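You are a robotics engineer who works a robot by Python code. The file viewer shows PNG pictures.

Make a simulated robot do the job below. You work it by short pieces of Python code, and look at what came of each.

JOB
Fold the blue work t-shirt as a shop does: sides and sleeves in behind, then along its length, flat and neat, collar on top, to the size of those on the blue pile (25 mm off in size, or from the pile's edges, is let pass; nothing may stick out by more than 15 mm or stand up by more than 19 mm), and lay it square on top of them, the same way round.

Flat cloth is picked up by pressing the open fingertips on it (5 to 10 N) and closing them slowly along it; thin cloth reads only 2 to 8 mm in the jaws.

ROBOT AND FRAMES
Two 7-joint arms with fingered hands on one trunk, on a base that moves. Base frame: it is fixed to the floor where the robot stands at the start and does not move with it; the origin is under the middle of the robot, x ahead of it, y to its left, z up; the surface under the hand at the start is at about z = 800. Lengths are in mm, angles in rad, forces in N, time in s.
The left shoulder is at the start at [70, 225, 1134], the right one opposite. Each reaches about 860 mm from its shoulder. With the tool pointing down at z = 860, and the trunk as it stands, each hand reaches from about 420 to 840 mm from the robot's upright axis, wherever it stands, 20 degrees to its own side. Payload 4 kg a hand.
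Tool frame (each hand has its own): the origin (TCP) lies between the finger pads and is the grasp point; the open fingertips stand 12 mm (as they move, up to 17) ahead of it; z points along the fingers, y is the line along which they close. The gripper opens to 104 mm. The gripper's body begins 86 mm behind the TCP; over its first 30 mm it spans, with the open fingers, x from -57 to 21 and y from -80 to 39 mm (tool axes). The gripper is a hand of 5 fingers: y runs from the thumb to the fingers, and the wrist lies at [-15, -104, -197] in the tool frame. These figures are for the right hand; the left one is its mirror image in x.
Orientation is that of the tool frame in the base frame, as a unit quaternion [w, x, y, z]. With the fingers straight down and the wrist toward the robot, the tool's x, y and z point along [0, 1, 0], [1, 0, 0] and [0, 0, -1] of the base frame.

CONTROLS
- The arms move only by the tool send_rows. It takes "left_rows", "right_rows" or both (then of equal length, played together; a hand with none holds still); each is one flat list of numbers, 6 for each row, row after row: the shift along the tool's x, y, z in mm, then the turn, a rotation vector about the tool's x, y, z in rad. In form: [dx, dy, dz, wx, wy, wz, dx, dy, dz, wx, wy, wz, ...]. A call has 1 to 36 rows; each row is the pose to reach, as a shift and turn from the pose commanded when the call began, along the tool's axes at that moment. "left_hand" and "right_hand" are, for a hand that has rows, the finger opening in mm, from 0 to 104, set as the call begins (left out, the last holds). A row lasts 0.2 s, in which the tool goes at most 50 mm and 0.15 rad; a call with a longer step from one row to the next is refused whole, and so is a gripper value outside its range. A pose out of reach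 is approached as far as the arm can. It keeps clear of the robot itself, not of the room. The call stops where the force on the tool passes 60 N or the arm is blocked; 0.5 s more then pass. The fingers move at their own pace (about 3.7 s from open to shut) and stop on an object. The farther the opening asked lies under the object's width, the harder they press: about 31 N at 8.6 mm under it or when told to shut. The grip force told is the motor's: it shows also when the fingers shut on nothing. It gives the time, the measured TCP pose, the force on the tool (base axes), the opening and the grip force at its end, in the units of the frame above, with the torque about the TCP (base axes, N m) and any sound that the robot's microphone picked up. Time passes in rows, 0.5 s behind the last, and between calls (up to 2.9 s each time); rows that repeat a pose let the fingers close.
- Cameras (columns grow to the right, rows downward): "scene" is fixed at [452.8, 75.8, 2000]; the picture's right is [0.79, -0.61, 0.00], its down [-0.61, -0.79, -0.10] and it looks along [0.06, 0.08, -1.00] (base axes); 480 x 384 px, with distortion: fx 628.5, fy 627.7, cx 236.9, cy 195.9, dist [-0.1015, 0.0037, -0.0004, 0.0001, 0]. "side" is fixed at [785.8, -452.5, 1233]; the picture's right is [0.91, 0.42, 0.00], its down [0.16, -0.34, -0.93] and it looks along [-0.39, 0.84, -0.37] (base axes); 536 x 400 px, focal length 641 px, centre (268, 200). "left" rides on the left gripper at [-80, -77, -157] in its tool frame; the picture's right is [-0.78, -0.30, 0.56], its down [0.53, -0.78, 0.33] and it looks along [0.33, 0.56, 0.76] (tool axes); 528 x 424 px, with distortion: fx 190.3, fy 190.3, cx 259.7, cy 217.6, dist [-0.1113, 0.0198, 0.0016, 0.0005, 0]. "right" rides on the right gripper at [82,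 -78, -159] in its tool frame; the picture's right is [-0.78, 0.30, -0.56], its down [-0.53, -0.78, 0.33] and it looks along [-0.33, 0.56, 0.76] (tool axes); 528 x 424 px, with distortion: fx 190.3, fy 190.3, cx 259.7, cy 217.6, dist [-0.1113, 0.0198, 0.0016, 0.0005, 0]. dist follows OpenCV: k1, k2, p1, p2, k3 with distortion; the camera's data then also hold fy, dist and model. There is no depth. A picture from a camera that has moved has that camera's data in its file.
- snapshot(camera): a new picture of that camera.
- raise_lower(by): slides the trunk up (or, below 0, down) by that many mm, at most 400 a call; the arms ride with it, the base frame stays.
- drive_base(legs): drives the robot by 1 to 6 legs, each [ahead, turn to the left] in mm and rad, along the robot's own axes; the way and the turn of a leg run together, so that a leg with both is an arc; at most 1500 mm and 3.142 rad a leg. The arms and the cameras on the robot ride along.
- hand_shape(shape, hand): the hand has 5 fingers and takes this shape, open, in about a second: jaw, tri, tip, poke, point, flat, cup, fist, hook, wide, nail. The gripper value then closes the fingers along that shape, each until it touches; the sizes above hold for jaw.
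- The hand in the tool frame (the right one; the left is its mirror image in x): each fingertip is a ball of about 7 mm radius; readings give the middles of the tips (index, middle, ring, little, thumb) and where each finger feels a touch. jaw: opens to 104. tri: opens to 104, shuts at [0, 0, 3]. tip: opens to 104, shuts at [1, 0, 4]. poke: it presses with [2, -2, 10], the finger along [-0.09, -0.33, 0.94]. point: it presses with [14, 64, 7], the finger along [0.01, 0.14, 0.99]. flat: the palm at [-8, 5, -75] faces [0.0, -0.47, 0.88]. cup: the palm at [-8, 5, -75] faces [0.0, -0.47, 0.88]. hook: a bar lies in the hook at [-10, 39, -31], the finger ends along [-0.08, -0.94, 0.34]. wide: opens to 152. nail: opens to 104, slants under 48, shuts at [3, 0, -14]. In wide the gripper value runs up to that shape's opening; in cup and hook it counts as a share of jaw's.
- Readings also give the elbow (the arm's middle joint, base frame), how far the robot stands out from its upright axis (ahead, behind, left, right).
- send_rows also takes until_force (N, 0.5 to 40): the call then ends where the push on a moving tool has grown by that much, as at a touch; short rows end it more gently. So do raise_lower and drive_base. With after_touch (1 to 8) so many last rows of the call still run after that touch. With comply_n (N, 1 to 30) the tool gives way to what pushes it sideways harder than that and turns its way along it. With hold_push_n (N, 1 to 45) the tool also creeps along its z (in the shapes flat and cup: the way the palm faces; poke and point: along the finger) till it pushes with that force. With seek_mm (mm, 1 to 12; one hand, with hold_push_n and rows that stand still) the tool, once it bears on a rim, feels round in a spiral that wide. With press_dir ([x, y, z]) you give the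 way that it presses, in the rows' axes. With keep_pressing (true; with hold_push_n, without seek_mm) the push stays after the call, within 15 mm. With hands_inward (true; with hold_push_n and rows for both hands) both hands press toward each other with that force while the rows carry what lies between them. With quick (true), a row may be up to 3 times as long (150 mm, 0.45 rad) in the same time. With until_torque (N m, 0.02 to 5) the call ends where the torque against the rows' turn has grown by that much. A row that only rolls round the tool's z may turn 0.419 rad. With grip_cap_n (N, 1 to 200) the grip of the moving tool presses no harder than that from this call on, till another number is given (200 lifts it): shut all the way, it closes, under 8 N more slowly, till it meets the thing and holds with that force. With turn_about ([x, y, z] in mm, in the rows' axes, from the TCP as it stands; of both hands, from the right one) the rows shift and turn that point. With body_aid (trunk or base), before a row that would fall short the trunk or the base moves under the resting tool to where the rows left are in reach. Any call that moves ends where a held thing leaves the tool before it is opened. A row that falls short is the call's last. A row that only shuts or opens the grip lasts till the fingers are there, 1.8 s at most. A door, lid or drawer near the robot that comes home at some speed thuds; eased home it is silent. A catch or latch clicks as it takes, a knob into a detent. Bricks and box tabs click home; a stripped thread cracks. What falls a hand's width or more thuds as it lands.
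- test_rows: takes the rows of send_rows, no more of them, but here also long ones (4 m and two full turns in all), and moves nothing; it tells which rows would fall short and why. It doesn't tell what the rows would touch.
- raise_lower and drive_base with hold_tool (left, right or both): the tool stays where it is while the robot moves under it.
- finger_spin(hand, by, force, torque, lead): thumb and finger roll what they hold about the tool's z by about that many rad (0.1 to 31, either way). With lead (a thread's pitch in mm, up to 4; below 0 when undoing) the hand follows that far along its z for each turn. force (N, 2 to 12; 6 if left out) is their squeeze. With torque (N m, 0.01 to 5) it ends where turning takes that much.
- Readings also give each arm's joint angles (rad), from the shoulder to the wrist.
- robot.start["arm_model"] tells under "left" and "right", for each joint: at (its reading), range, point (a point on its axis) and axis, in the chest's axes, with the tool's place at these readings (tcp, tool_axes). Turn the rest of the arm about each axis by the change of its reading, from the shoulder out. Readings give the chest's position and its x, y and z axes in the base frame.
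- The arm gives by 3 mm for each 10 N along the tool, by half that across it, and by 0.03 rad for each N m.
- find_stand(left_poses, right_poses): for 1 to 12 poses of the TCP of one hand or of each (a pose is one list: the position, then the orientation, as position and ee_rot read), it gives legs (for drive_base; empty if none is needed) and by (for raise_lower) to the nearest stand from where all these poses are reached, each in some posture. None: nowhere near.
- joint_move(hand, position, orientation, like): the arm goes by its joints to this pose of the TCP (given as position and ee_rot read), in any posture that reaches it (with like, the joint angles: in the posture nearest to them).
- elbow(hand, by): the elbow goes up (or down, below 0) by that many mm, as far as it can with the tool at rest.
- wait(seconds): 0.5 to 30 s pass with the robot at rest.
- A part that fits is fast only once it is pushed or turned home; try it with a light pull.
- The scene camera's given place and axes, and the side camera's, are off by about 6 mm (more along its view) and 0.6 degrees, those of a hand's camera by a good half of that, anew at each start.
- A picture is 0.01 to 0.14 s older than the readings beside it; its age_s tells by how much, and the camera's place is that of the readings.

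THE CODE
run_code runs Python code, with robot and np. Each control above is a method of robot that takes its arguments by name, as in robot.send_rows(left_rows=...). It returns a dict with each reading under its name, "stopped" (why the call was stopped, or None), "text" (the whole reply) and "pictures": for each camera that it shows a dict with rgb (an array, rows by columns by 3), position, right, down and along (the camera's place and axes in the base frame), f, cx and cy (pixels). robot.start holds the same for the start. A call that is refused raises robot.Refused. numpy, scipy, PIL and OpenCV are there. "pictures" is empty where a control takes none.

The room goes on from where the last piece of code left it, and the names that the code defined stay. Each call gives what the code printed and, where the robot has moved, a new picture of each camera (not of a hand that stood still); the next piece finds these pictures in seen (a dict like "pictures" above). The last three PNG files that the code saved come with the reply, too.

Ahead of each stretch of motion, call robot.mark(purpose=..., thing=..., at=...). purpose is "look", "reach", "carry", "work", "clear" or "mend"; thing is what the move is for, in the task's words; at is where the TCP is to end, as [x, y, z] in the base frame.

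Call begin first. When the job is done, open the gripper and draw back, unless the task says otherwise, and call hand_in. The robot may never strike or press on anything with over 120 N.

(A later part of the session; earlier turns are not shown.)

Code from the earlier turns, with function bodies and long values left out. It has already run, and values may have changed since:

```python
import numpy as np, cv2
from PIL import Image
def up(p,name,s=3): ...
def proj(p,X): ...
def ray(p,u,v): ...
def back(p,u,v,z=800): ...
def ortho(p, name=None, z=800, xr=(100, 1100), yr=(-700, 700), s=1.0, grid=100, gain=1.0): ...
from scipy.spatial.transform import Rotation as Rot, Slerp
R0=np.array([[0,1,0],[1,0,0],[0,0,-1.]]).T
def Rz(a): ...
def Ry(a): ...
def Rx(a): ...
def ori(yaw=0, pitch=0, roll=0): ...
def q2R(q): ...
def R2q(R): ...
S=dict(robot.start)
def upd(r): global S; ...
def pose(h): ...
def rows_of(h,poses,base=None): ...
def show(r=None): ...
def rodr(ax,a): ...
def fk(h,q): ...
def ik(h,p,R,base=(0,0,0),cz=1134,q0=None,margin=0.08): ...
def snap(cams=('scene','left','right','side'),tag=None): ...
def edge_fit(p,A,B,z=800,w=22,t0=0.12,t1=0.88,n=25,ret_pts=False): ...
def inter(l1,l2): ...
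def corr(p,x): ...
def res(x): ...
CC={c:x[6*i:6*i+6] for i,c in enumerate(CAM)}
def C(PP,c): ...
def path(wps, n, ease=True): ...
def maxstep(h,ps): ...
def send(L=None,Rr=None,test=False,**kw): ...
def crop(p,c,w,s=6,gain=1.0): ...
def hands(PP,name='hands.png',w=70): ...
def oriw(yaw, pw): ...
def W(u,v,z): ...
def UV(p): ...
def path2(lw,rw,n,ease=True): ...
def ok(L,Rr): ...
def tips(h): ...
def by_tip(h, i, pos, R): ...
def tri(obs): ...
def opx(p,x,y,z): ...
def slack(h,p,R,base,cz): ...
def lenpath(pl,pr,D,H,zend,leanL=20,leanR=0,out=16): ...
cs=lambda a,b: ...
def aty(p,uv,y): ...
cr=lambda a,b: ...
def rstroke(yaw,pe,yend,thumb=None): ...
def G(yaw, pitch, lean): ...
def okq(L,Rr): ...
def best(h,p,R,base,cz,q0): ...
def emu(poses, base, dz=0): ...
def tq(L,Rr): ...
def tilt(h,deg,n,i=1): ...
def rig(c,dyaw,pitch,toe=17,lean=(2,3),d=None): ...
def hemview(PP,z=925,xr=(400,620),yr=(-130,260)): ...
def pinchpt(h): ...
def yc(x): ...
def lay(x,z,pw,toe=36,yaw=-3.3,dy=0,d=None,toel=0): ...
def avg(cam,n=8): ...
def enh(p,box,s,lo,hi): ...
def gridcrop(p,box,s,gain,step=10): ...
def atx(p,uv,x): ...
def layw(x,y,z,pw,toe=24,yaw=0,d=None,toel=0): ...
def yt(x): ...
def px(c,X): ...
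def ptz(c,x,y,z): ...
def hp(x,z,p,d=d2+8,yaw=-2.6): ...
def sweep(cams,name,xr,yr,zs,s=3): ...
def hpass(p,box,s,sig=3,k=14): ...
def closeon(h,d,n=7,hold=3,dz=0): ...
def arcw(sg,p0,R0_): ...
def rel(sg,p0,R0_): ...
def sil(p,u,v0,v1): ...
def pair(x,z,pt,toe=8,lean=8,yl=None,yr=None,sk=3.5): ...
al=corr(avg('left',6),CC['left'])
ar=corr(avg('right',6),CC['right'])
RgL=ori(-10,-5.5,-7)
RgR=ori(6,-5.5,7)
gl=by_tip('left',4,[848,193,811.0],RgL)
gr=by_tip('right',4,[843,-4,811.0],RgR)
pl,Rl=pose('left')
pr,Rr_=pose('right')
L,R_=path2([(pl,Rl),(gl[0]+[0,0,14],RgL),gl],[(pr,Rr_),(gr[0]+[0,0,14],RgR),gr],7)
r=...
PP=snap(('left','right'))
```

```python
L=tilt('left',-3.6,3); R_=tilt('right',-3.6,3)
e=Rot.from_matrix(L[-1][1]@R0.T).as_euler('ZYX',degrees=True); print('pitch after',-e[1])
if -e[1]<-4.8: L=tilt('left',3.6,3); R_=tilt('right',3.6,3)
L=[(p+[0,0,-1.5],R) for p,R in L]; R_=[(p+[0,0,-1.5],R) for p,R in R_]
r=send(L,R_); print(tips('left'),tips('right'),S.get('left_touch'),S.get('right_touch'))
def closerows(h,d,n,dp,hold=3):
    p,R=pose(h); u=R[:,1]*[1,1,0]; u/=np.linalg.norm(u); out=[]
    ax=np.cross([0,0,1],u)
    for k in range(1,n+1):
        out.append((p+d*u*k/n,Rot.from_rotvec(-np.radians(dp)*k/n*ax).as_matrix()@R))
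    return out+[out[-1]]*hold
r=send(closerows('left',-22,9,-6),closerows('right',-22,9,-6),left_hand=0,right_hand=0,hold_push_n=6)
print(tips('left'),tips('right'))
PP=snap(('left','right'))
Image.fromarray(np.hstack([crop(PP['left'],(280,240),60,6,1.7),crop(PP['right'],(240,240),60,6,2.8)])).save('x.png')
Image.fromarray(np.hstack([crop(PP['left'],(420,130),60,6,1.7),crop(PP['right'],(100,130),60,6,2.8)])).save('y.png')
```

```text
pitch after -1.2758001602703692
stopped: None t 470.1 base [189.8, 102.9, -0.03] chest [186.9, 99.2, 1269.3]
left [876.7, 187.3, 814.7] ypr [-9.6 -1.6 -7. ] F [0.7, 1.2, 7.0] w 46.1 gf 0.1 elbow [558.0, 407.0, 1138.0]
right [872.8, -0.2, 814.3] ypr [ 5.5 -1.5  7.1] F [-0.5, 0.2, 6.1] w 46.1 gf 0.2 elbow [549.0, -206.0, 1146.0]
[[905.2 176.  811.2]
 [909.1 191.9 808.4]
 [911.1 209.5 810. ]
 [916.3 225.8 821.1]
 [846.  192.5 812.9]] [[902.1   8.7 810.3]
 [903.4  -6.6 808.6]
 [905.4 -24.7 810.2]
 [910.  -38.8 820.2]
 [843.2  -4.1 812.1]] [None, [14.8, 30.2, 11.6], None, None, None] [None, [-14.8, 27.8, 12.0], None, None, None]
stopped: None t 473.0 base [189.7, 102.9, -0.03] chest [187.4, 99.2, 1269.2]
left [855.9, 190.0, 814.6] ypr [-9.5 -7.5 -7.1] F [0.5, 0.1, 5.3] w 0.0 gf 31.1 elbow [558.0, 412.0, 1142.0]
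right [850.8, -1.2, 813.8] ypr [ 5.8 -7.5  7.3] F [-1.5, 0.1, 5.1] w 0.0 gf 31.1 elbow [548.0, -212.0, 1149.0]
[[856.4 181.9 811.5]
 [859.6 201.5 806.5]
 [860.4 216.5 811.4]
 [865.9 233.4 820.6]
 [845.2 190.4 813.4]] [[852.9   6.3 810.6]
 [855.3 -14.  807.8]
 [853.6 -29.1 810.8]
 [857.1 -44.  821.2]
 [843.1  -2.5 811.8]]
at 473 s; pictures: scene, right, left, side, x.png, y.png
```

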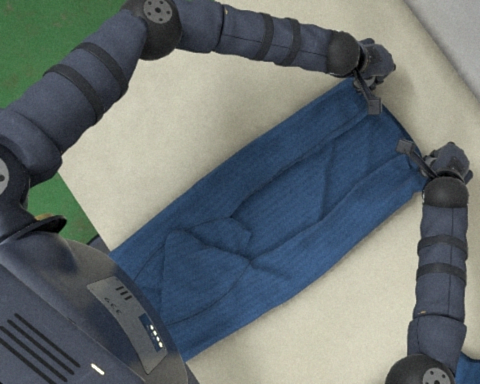

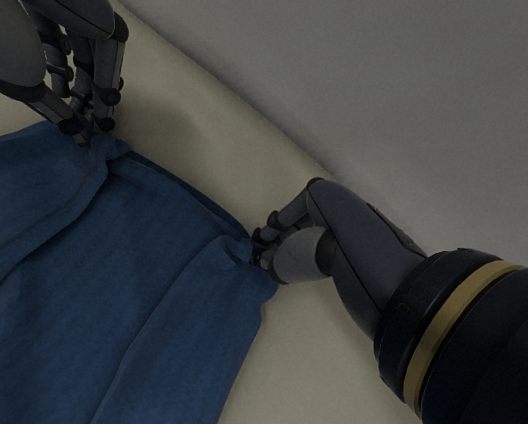

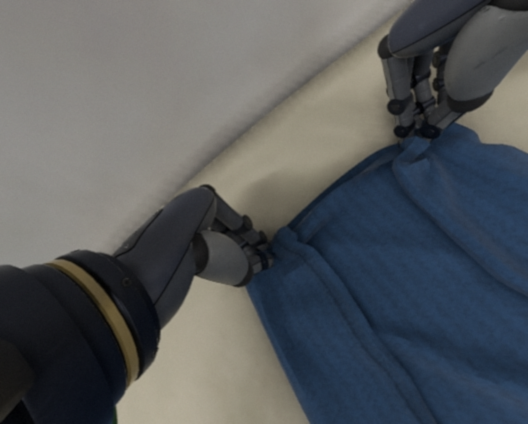

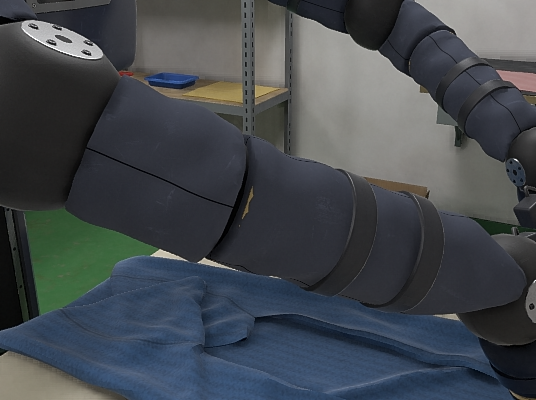

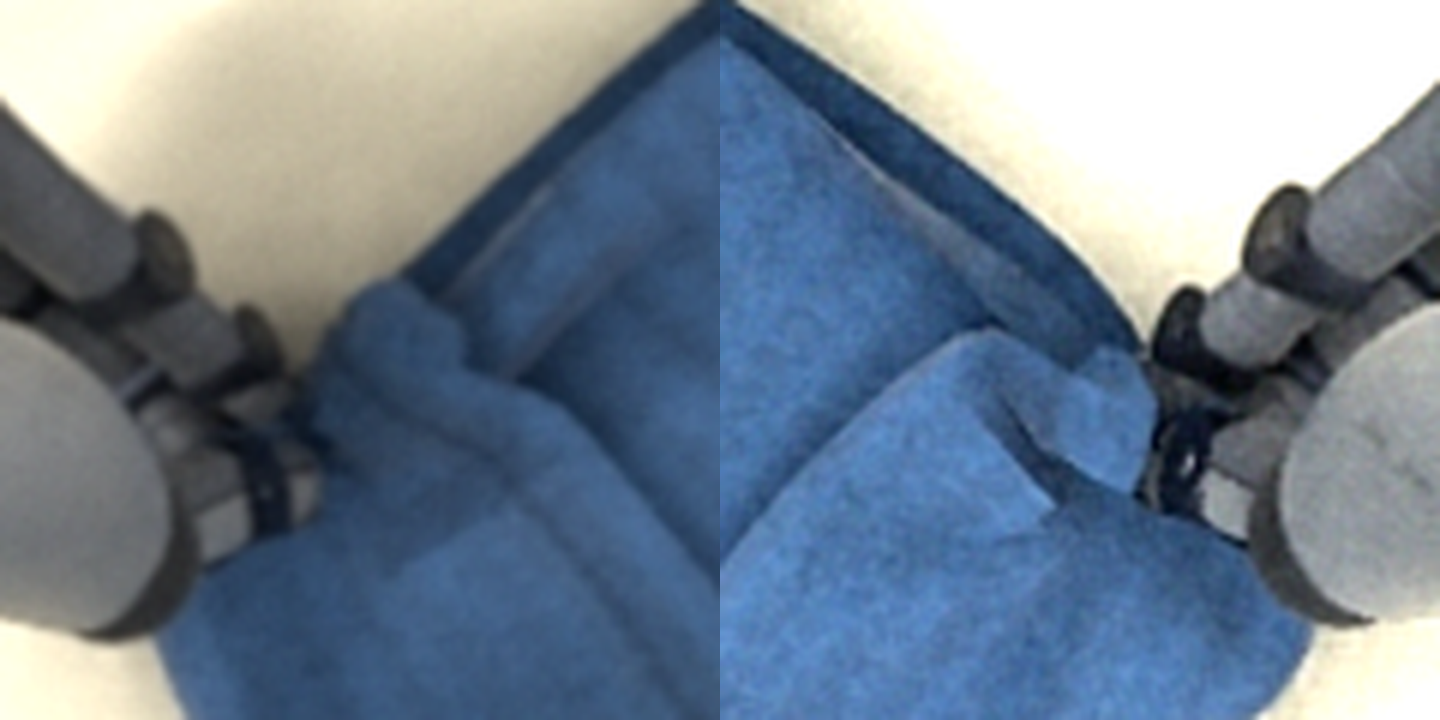

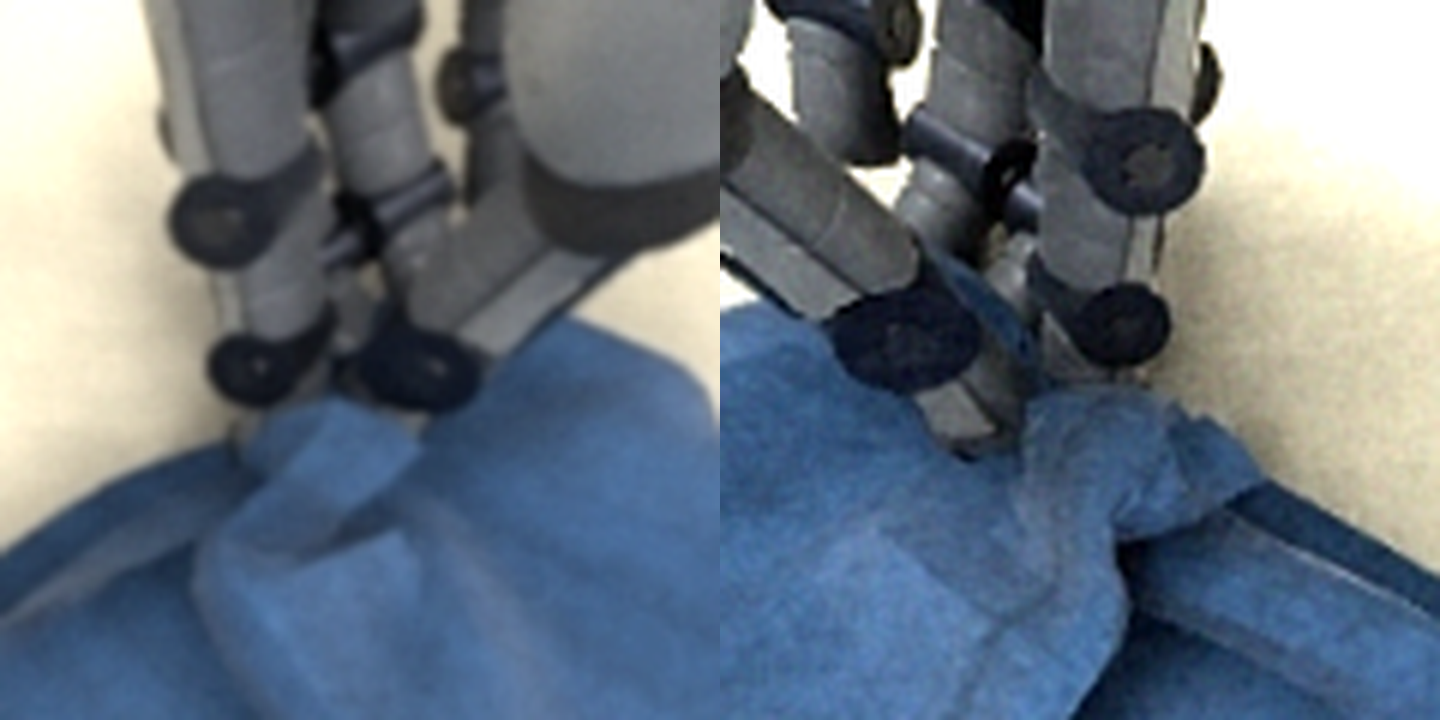

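```python
robot.mark(purpose='work',thing='blue t-shirt, fold along its length',at=[545,198,1112])
def pr2(x,z,pt,dy=0,w=0,lean=7,toe=8):
    return (np.array([x+2.5,190.5+dy+w,z]),ori(-2-toe,pt,-lean)),(np.array([x-2.5,-1.5+dy-w,z]),ori(-2+toe,pt,lean))
def go2(ws,n,ease=True,**kw):
    lw=[pose('left')]+[w[0] for w in ws]; rw=[pose('right')]+[w[1] for w in ws]
    L,R_=path2(lw,rw,n,ease)
    if ok(L,R_): return send(L,R_,**kw)
r=go2([pr2(846,845,-8),pr2(805,920,-8,1,2)],8)
al=corr(avg('left',4),CC['left']); ar=corr(avg('right',4),CC['right'])
Image.fromarray(np.hstack([gridcrop(al,(220,90,528,424),3,1.8,step=20),gridcrop(ar,(0,90,308,424),3,2.9,step=20)])).save('x.png')
```

```text
['every row is in reach'] [(np.float64(18.1), 0.006), (np.float64(18.1), 0.005)]
stopped: None t 475.4 base [189.8, 102.9, -0.03] chest [189.6, 99.0, 1268.2]
left [807.9, 193.9, 916.5] ypr [-10.1  -8.3  -7.1] F [-1.8, -0.2, -0.4] w 0.0 gf 14.2 elbow [548.0, 479.0, 1195.9]
right [802.7, -3.5, 914.9] ypr [ 5.8 -8.   6.7] F [-2.2, -0.8, -0.7] w 0.0 gf 13.9 elbow [540.0, -279.0, 1206.9]
left noise 2.25
right noise 5.69
at 476 s; pictures: scene, right, left, side, x.png
```

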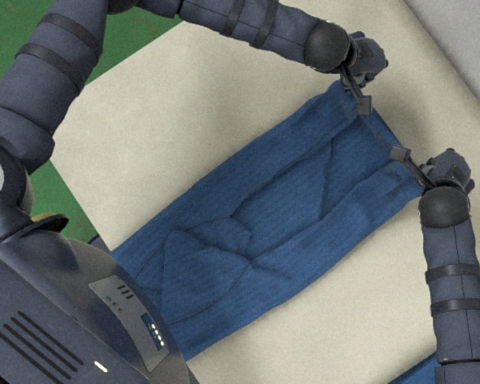

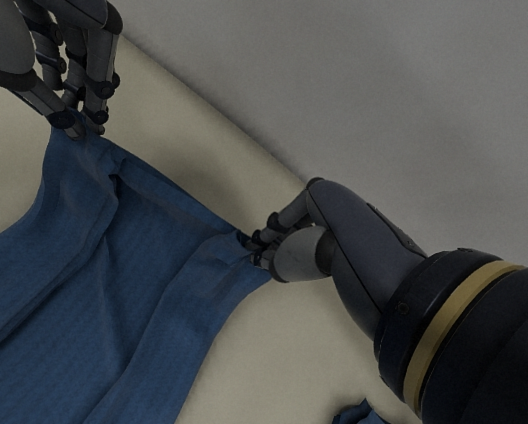

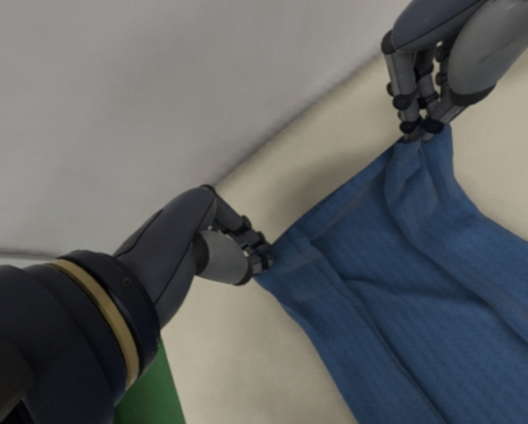

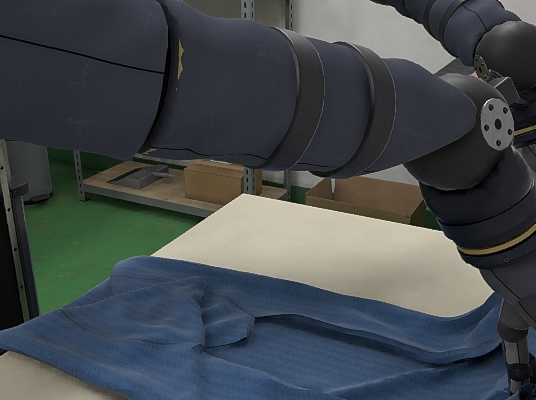

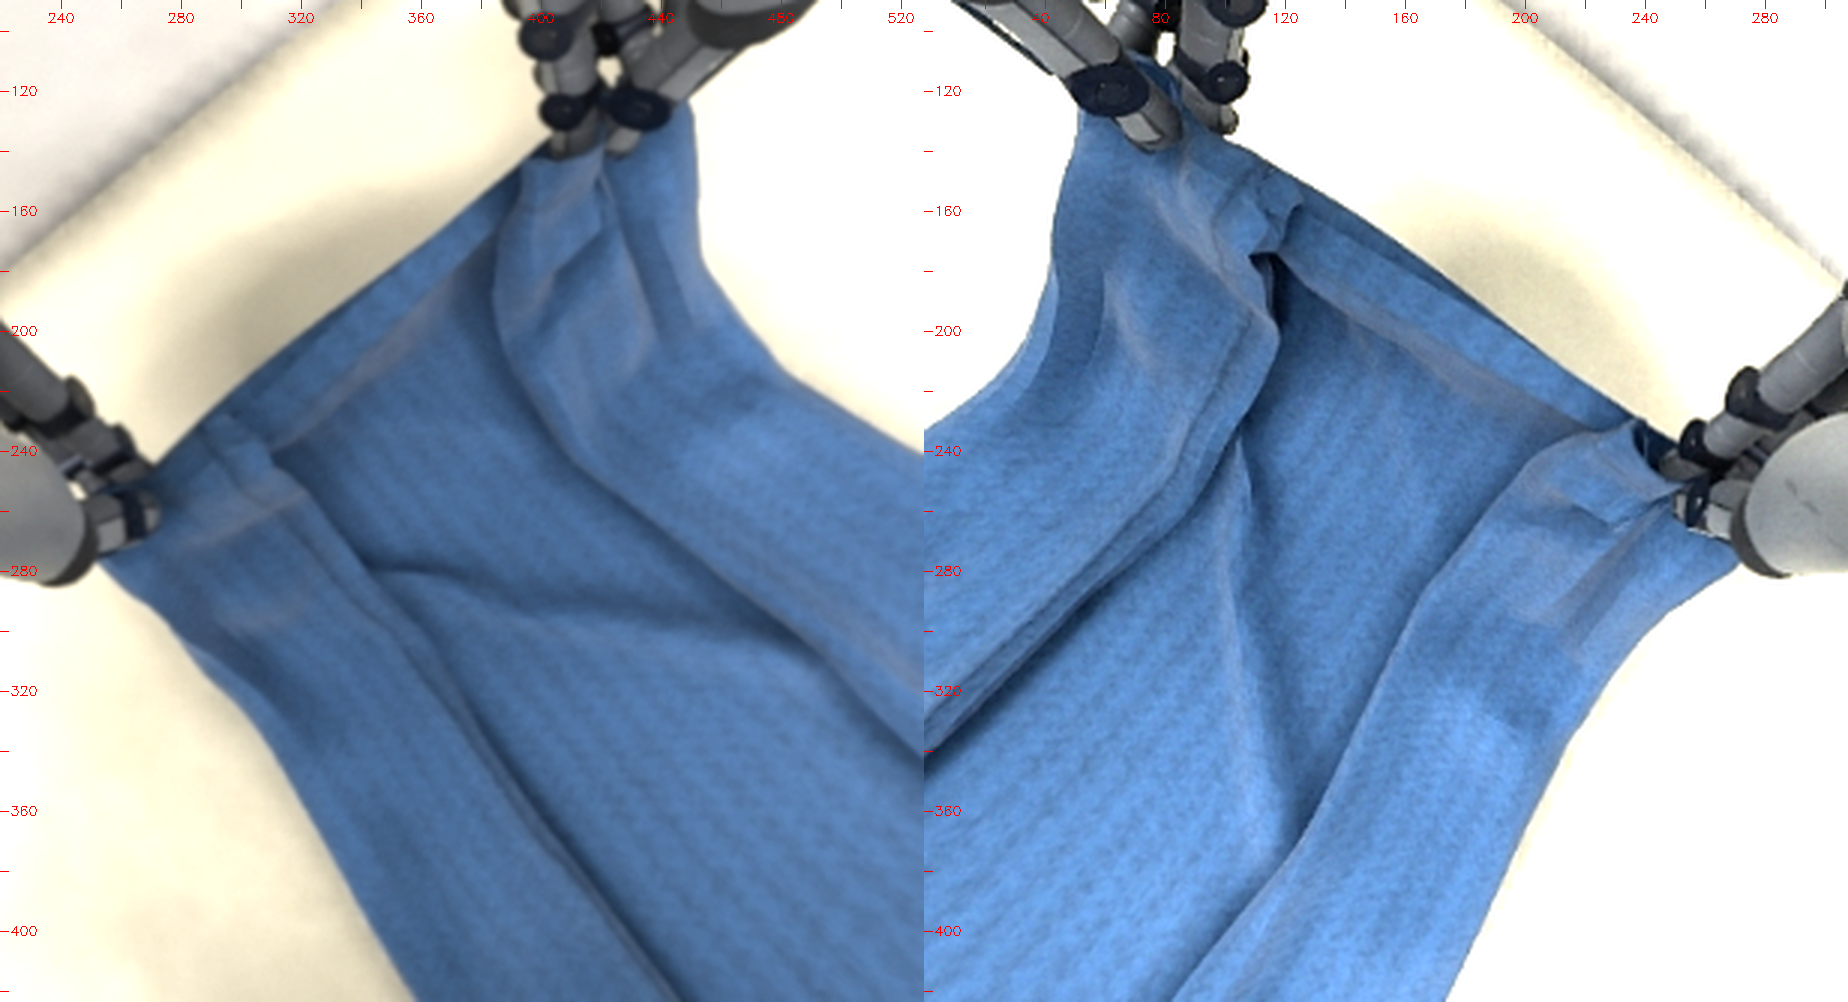

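```python
r=go2([pr2(722,1005,-5,3,2),pr2(625,1082,0,5,2),pr2(552,1110,4,6,2)],13)
al=corr(avg('left',4),CC['left']); ar=corr(avg('right',4),CC['right'])
Image.fromarray(np.hstack([gridcrop(al,(220,90,528,424),3,1.8,step=20),gridcrop(ar,(0,90,308,424),3,2.9,step=20)])).save('x.png')
```

```text
['left hand would fall short: row 11, 12, 13 (row 11: joint 4 at its end (1 is at the shoulder); short by 8.0 mm and 0.017 rad; the last pose is in reach with the trunk moved by -150.0 mm; with body_aid the robot looks for a place from which the rows are in reach)', 'right hand would fall short: row 12, 13 (row 12: joint 4 at its end (1 is at the shoulder); short by 16.0 mm and 0.017 rad; the last pose is in reach with the trunk moved by -100.0 mm; with body_aid the robot looks for a place from which the rows are in reach)'] [(np.float64(31.7), 0.023), (np.float64(31.7), 0.023)]
left noise 4.15
right noise 1.38
at 476 s; pictures: scene, side, x.png
```

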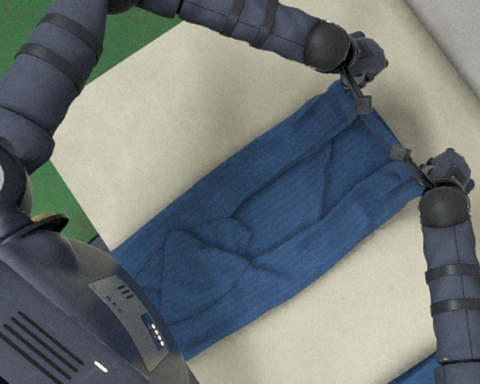

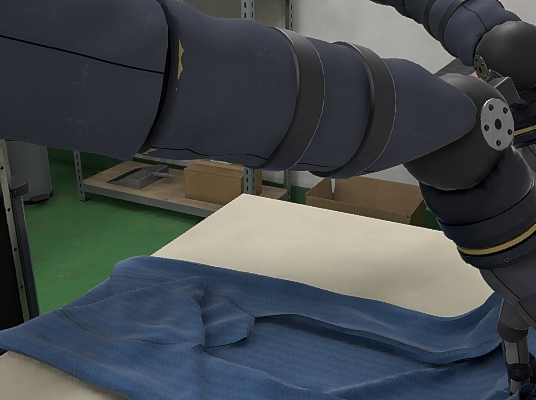

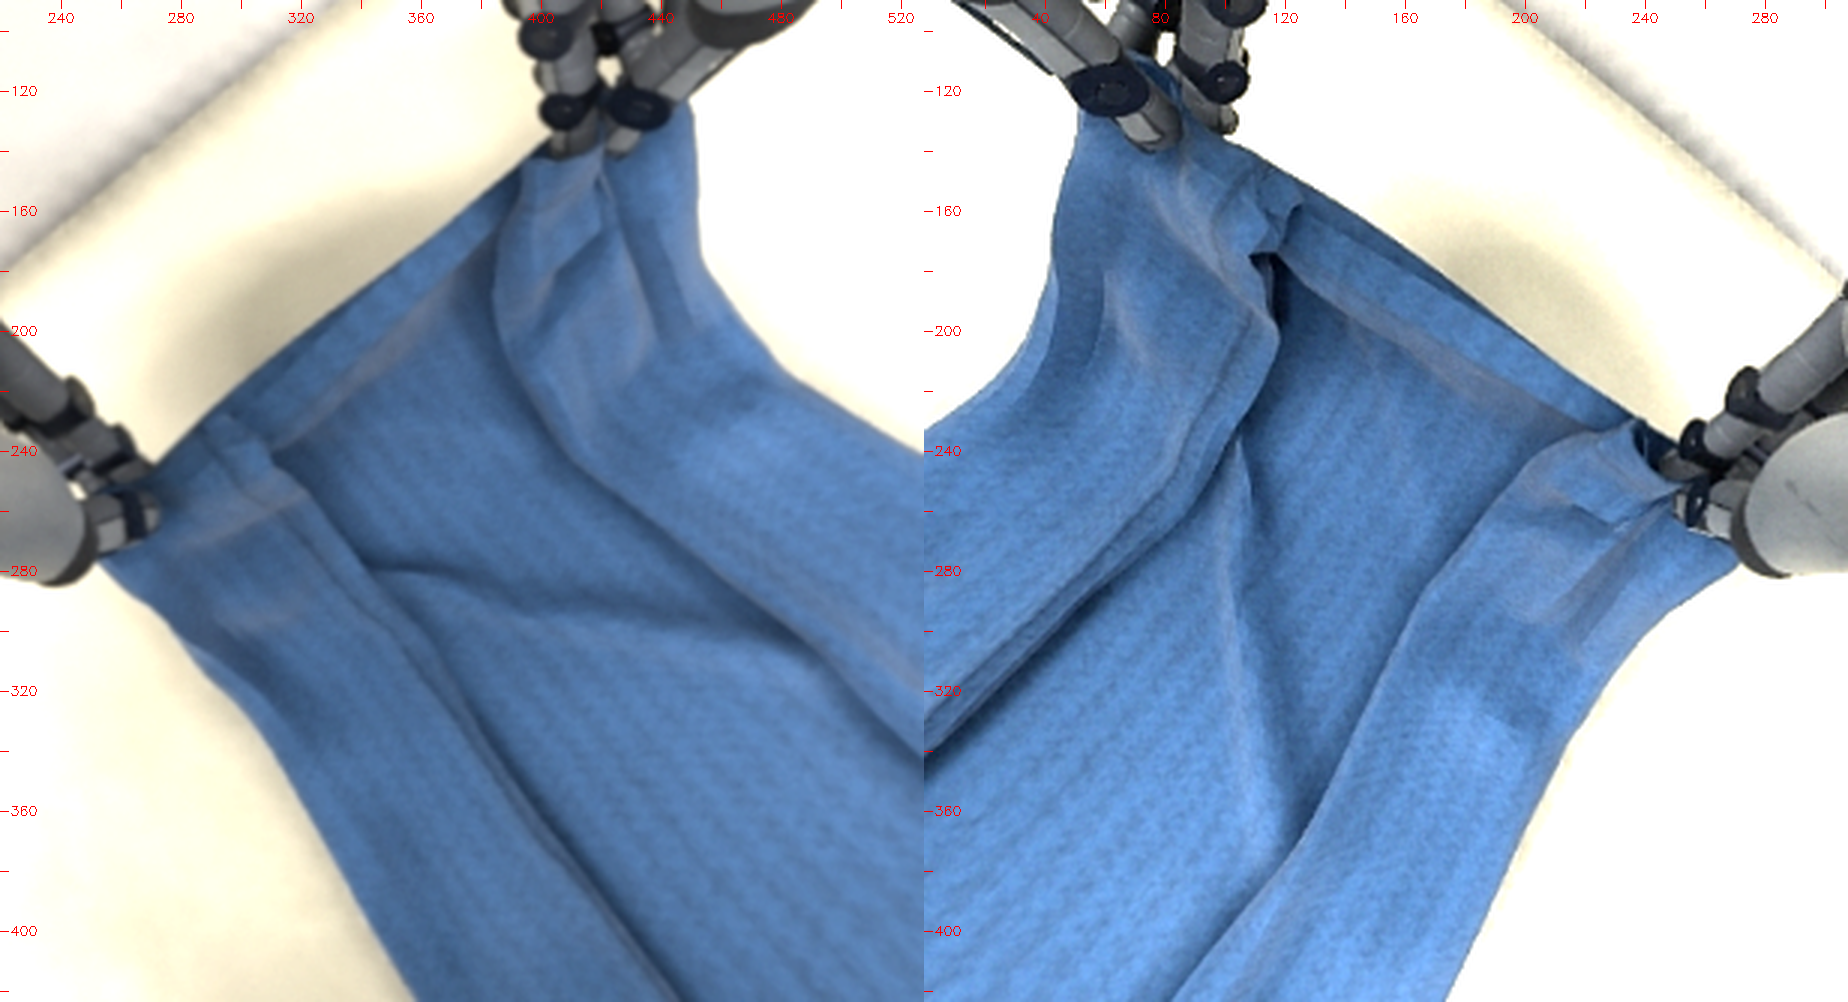

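```python
import inspect
show()
PP=snap()
def big(p,s=2,g=1.0): return np.array(Image.fromarray(np.clip(p['rgb']*float(g),0,255).astype(np.uint8)).resize((p['rgb'].shape[1]*s,p['rgb'].shape[0]*s),Image.LANCZOS))
Image.fromarray(big(PP['side'],2,1.3)).save('a.png')
Image.fromarray(big(PP['scene'],2,1.2)).save('b.png')
Image.fromarray(np.hstack([big(PP['left'],2,1.3),big(PP['right'],2,1.3)])).save('c.png')
print(S['left_touch'],S['right_touch'],S['left_fingertips'])
```

```text
stopped: None t 475.4 base [189.8, 102.9, -0.03] chest [189.6, 99.0, 1268.2]
left [807.9, 193.9, 916.5] ypr [-10.1  -8.3  -7.1] F [-1.8, -0.2, -0.4] w 0.0 gf 14.2 elbow [548.0, 479.0, 1195.9]
right [802.7, -3.5, 914.9] ypr [ 5.8 -8.   6.7] F [-2.2, -0.8, -0.7] w 0.0 gf 13.9 elbow [540.0, -279.0, 1206.9]
[None, [14.8, 30.2, 11.6], None, None, None] [None, [-10.2, 2.6, 11.7], None, None, None] [[-5.0, 3.0, 4.6], [10.4, 3.1, 6.2], [27.1, 0.5, -0.2], [43.3, 1.9, -11.7], [0.0, -9.2, 3.1]]
at 476 s; pictures: a.png, b.png
```

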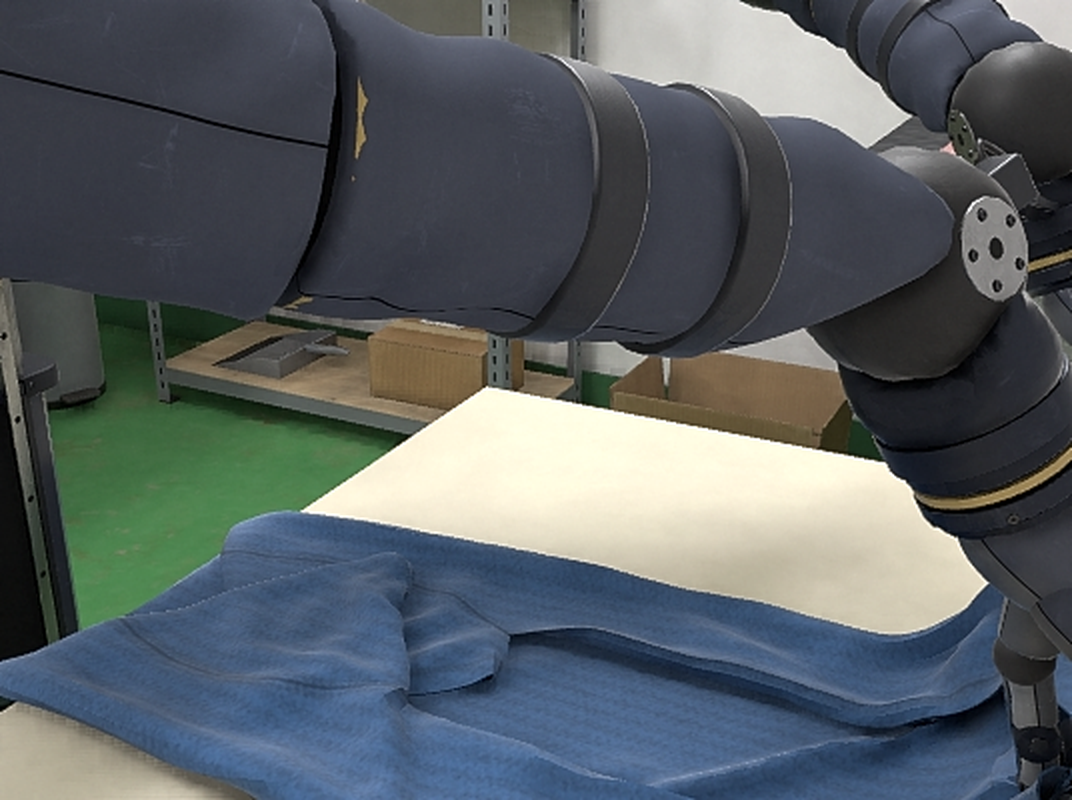

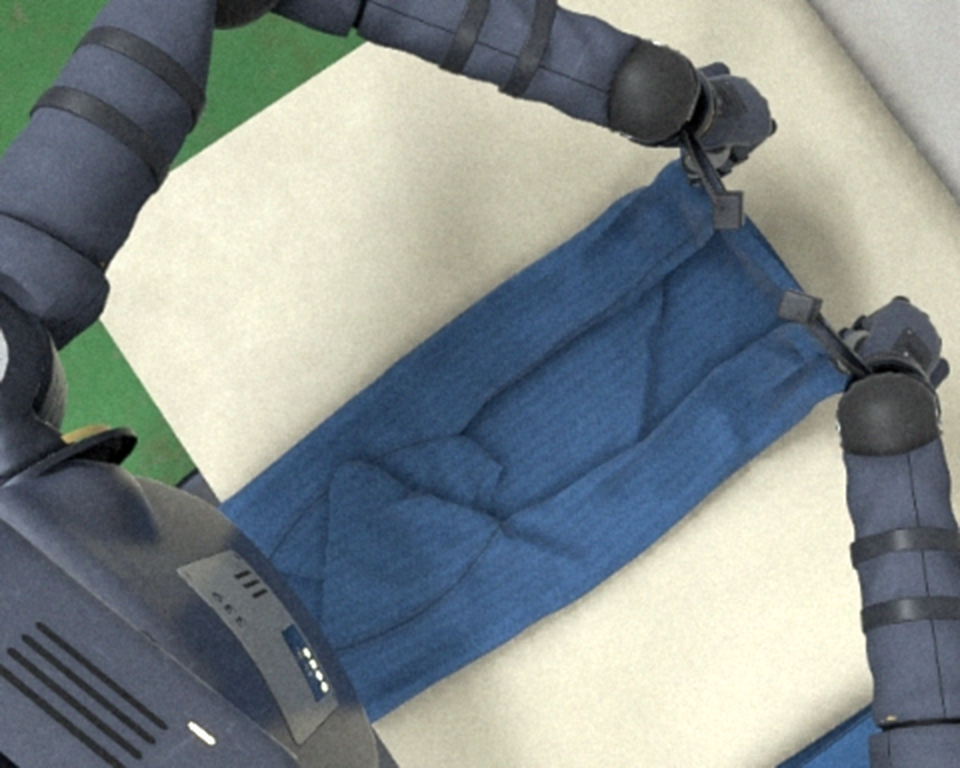

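```python
Image.fromarray(big(PP['left'],2,1.3)).save('a.png')
Image.fromarray(big(PP['right'],2,1.3)).save('b.png')
print(S['trunk travel left (down, up)'])
lw=[pose('left')]; rw=[pose('right')]
for ws in ([pr2(722,1005,-5,3,2),pr2(640,1070,0,5,2)],):
    L,R_=path2(lw+[w[0] for w in ws],rw+[w[1] for w in ws],10)
    print(tq(L,R_))
```

```text
[-764.0, 176.0]
['every row is in reach']
at 476 s; pictures: scene, side, a.png, b.png
```

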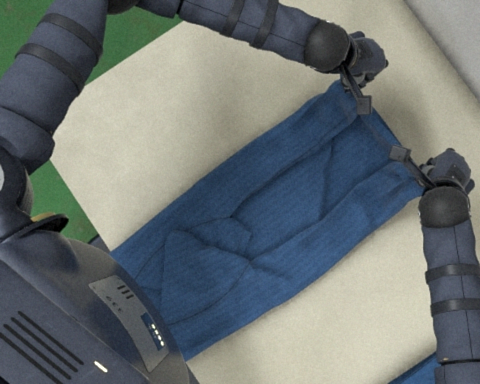

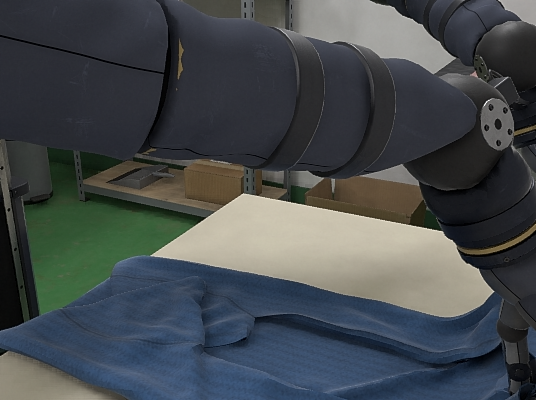

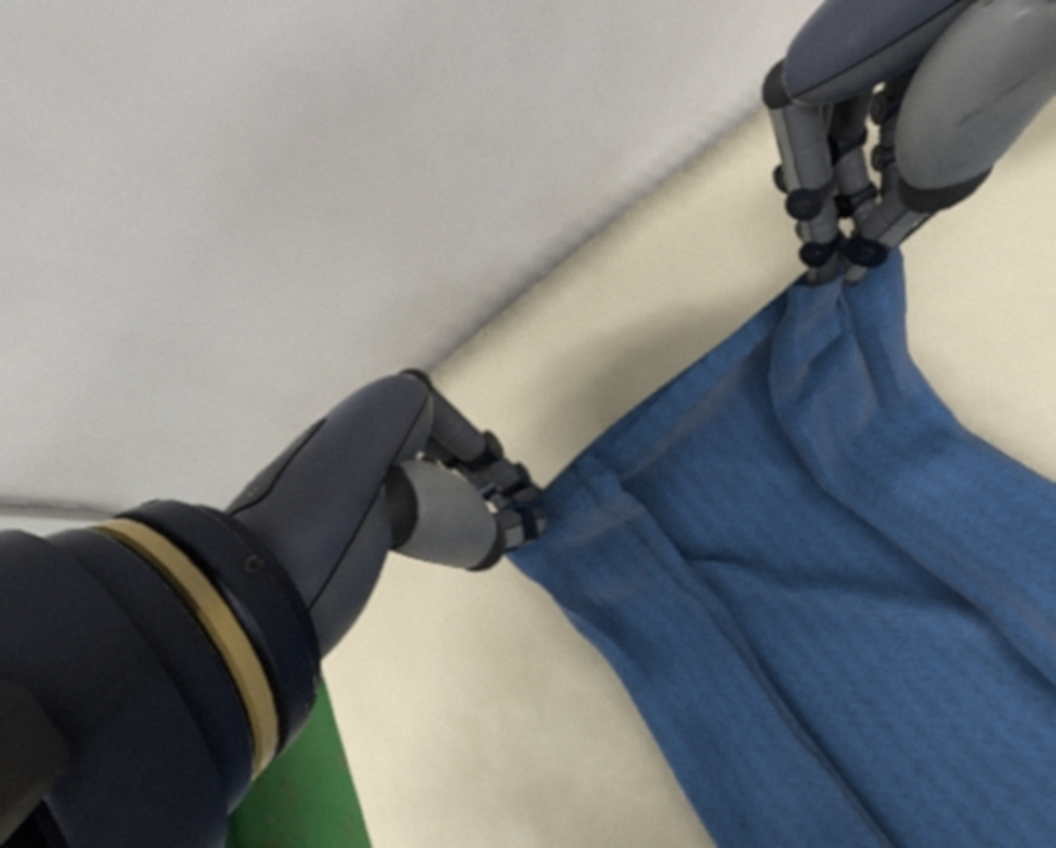

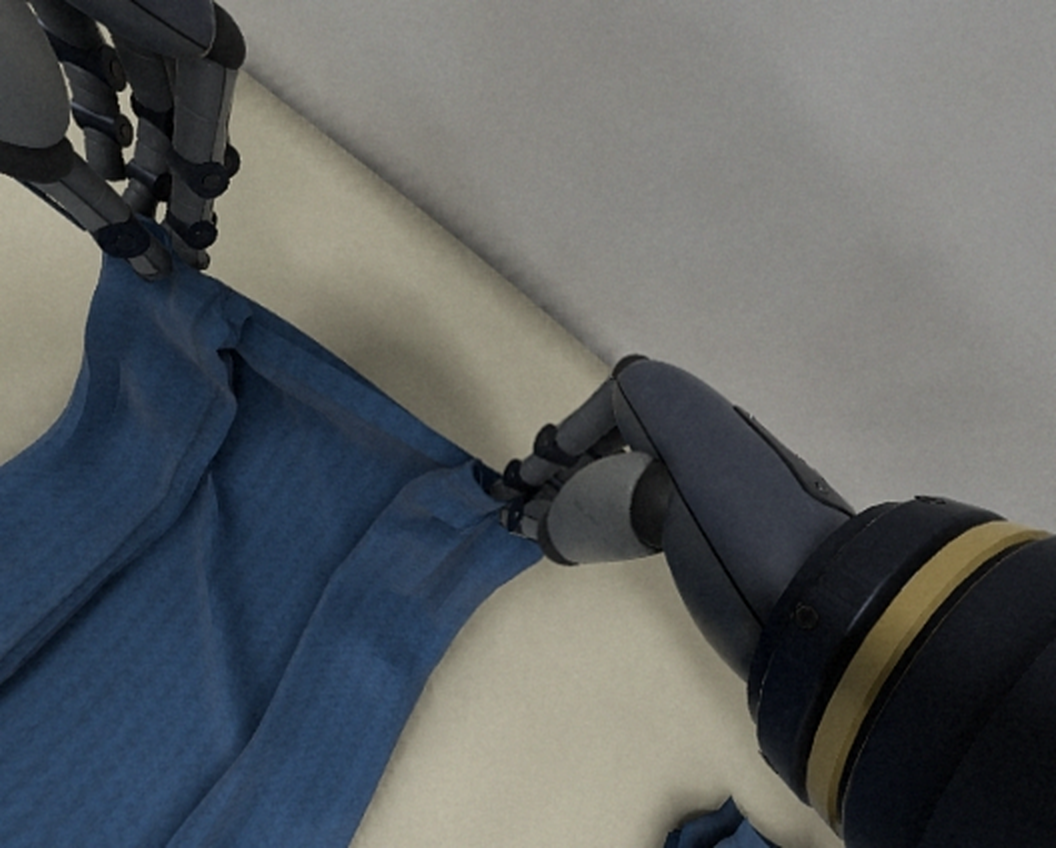

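```python
robot.mark(purpose='work',thing='blue work t-shirt: fold along its length',at=[263,200,838])
r=go2([pr2(722,1008,-4,3,2),pr2(645,1082,1,5,2)],11)
if r is not None and r['stopped'] is None:
    r=upd(robot.drive_base(legs=[[-95,0]])); show(r)
```

```text
['every row is in reach'] [(np.float64(26.1), 0.021), (np.float64(26.2), 0.021)]
stopped: None t 478.4 base [189.8, 102.9, -0.03] chest [189.9, 99.3, 1271.5]
left [646.9, 198.2, 1080.3] ypr [-9.9  1.  -7.2] F [-0.7, 0.0, -1.9] w 0.0 gf 13.8 elbow [494.0, 561.0, 1262.0]
right [643.3, 2.1, 1082.6] ypr [6.1 0.6 7. ] F [-1.4, -0.5, -1.3] w 0.0 gf 13.5 elbow [492.0, -355.0, 1287.0]
stopped: None t 480.1 base [90.9, 102.2, -0.033] chest [90.5, 102.3, 1271.6]
left [548.3, 200.8, 1082.0] ypr [-9.8  1.2 -6.9] F [-0.4, -0.3, -1.5] w 0.0 gf 14.2 elbow [399.0, 564.0, 1262.0]
right [544.6, 4.7, 1083.8] ypr [6.2 0.7 6.9] F [-1.4, -0.8, -0.9] w 0.0 gf 14.2 elbow [396.0, -352.0, 1287.0]
at 480 s; pictures: scene, right, left, side
```

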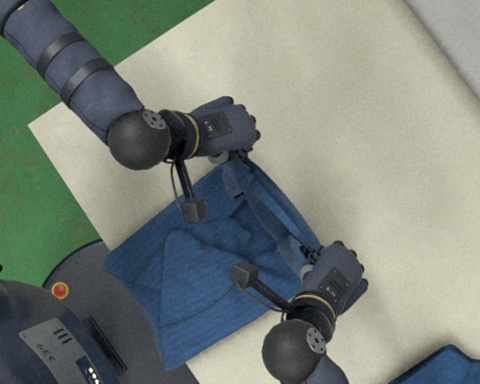

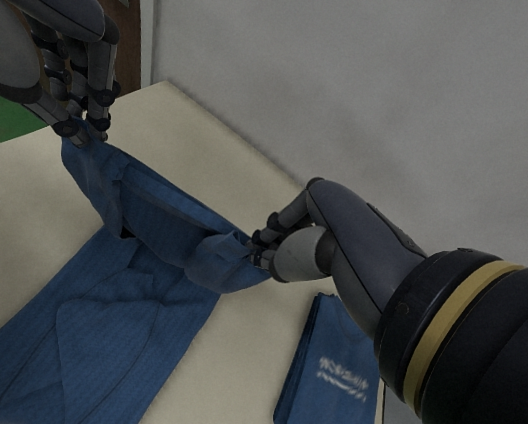

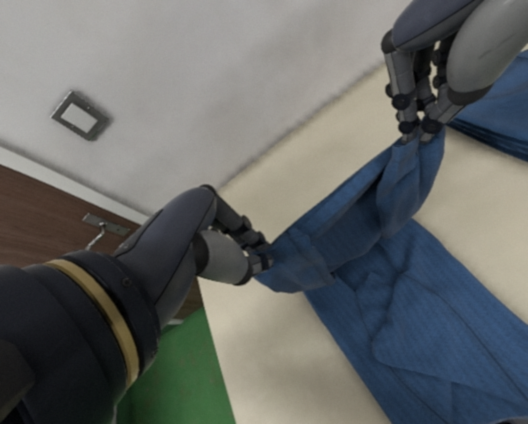

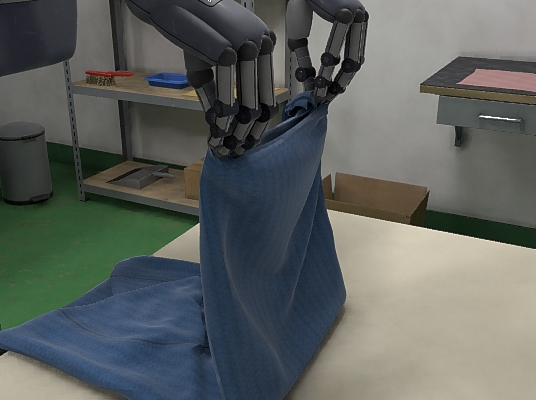

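```python
r=upd(robot.drive_base(legs=[[-268,0]],hold_tool='both')); show(r)
PP=snap()
Image.fromarray(big(PP['side'],2,1.3)).save('a.png')
ortho(PP['scene'],'b.png',z=805,xr=(150,750),yr=(-150,350),s=1.8,grid=50,gain=1.3)
```

```text
stopped: None t 487.9 base [-173.2, 109.3, -0.034] chest [-172.5, 110.7, 1270.0]
left [552.8, 200.4, 1080.7] ypr [-9.9  1.1 -6.9] F [0.6, 0.0, -0.4] w 0.0 gf 14.2 elbow [212.0, 453.0, 1258.0]
right [549.3, 4.5, 1082.6] ypr [6.2 0.5 7.1] F [-1.2, -0.6, 0.8] w 0.0 gf 14.3 elbow [200.0, -233.0, 1273.0]
at 488 s; pictures: scene, side, a.png, b.png
```

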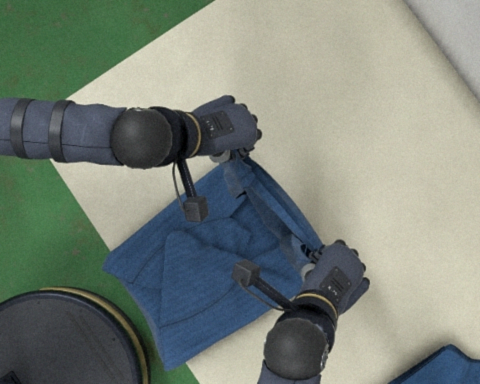

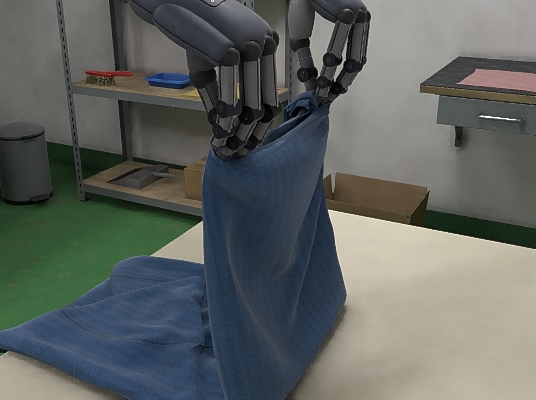

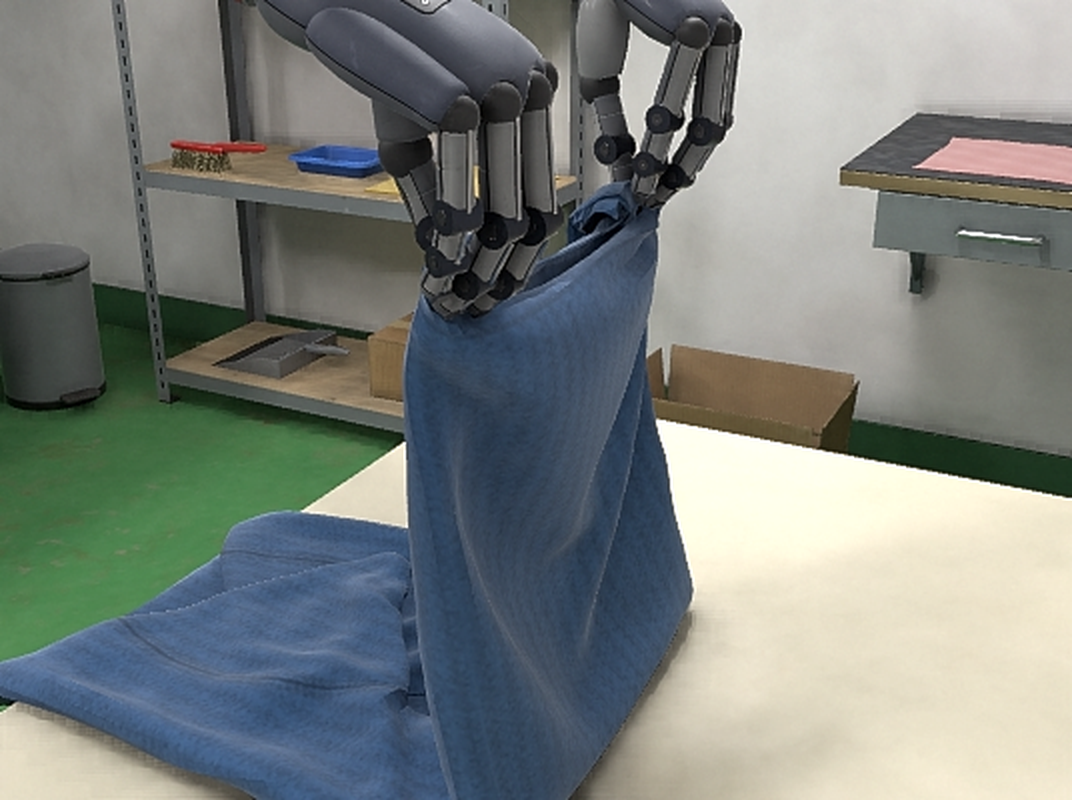

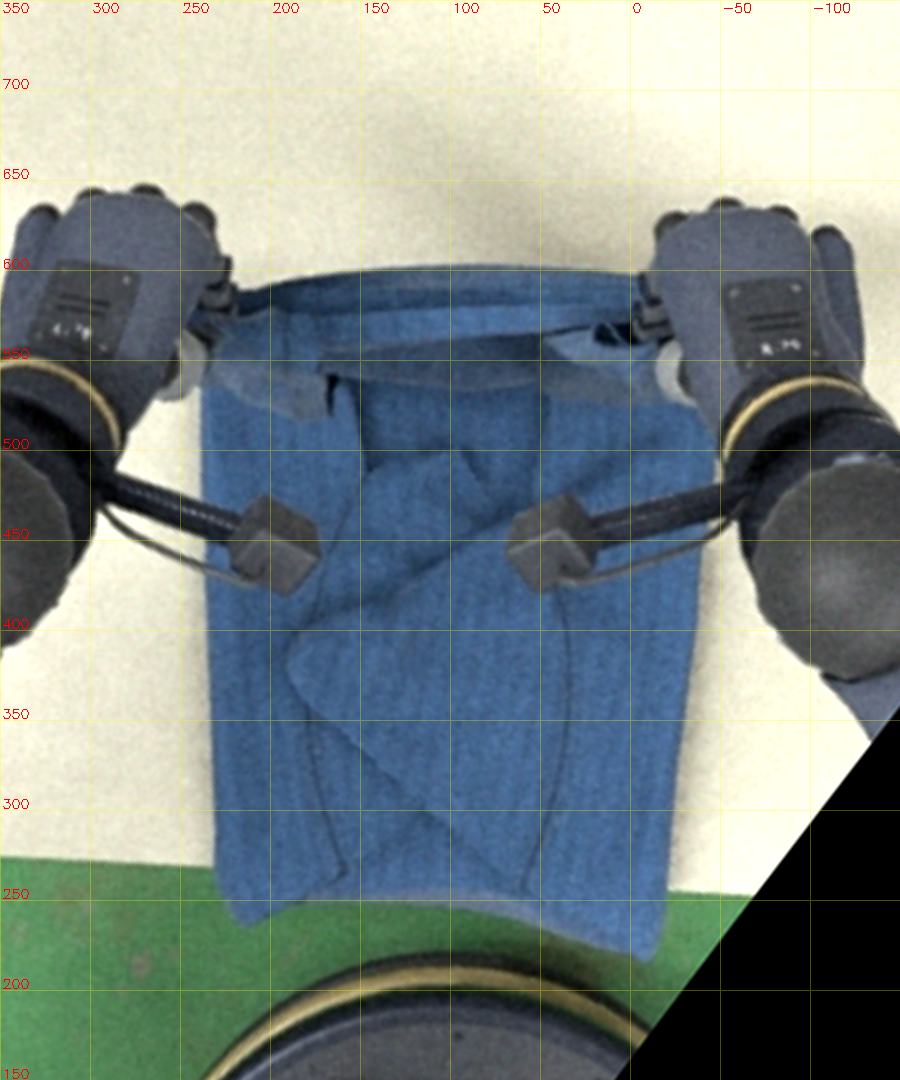

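```python
r=go2([pr2(474,1066,14,8,2),pr2(380,1005,27,8,2),pr2(300,915,39,8,2),pr2(280,875,43,8,2)],20)
PP=snap()
Image.fromarray(big(PP['side'],2,1.3)).save('a.png')
ortho(C(PP,'scene'),'b.png',z=815,xr=(150,650),yr=(-150,350),s=1.8,grid=50,gain=1.3)
```

```text
['every row is in reach'] [(np.float64(22.8), 0.052), (np.float64(22.7), 0.054)]
stopped: None t 493.1 base [-173.2, 109.3, -0.034] chest [-172.4, 110.7, 1270.4]
left [283.5, 200.8, 875.9] ypr [-9.7 42.9 -7.3] F [-0.1, -0.6, 0.2] w 0.0 gf 13.6 elbow [48.0, 557.0, 1073.0]
right [277.0, 4.6, 875.1] ypr [ 6.2 43.   6.9] F [1.1, -3.8, 0.9] w 0.0 gf 14.1 elbow [53.0, -334.0, 1083.0]
at 494 s; pictures: scene, right, left, side, a.png, b.png
```

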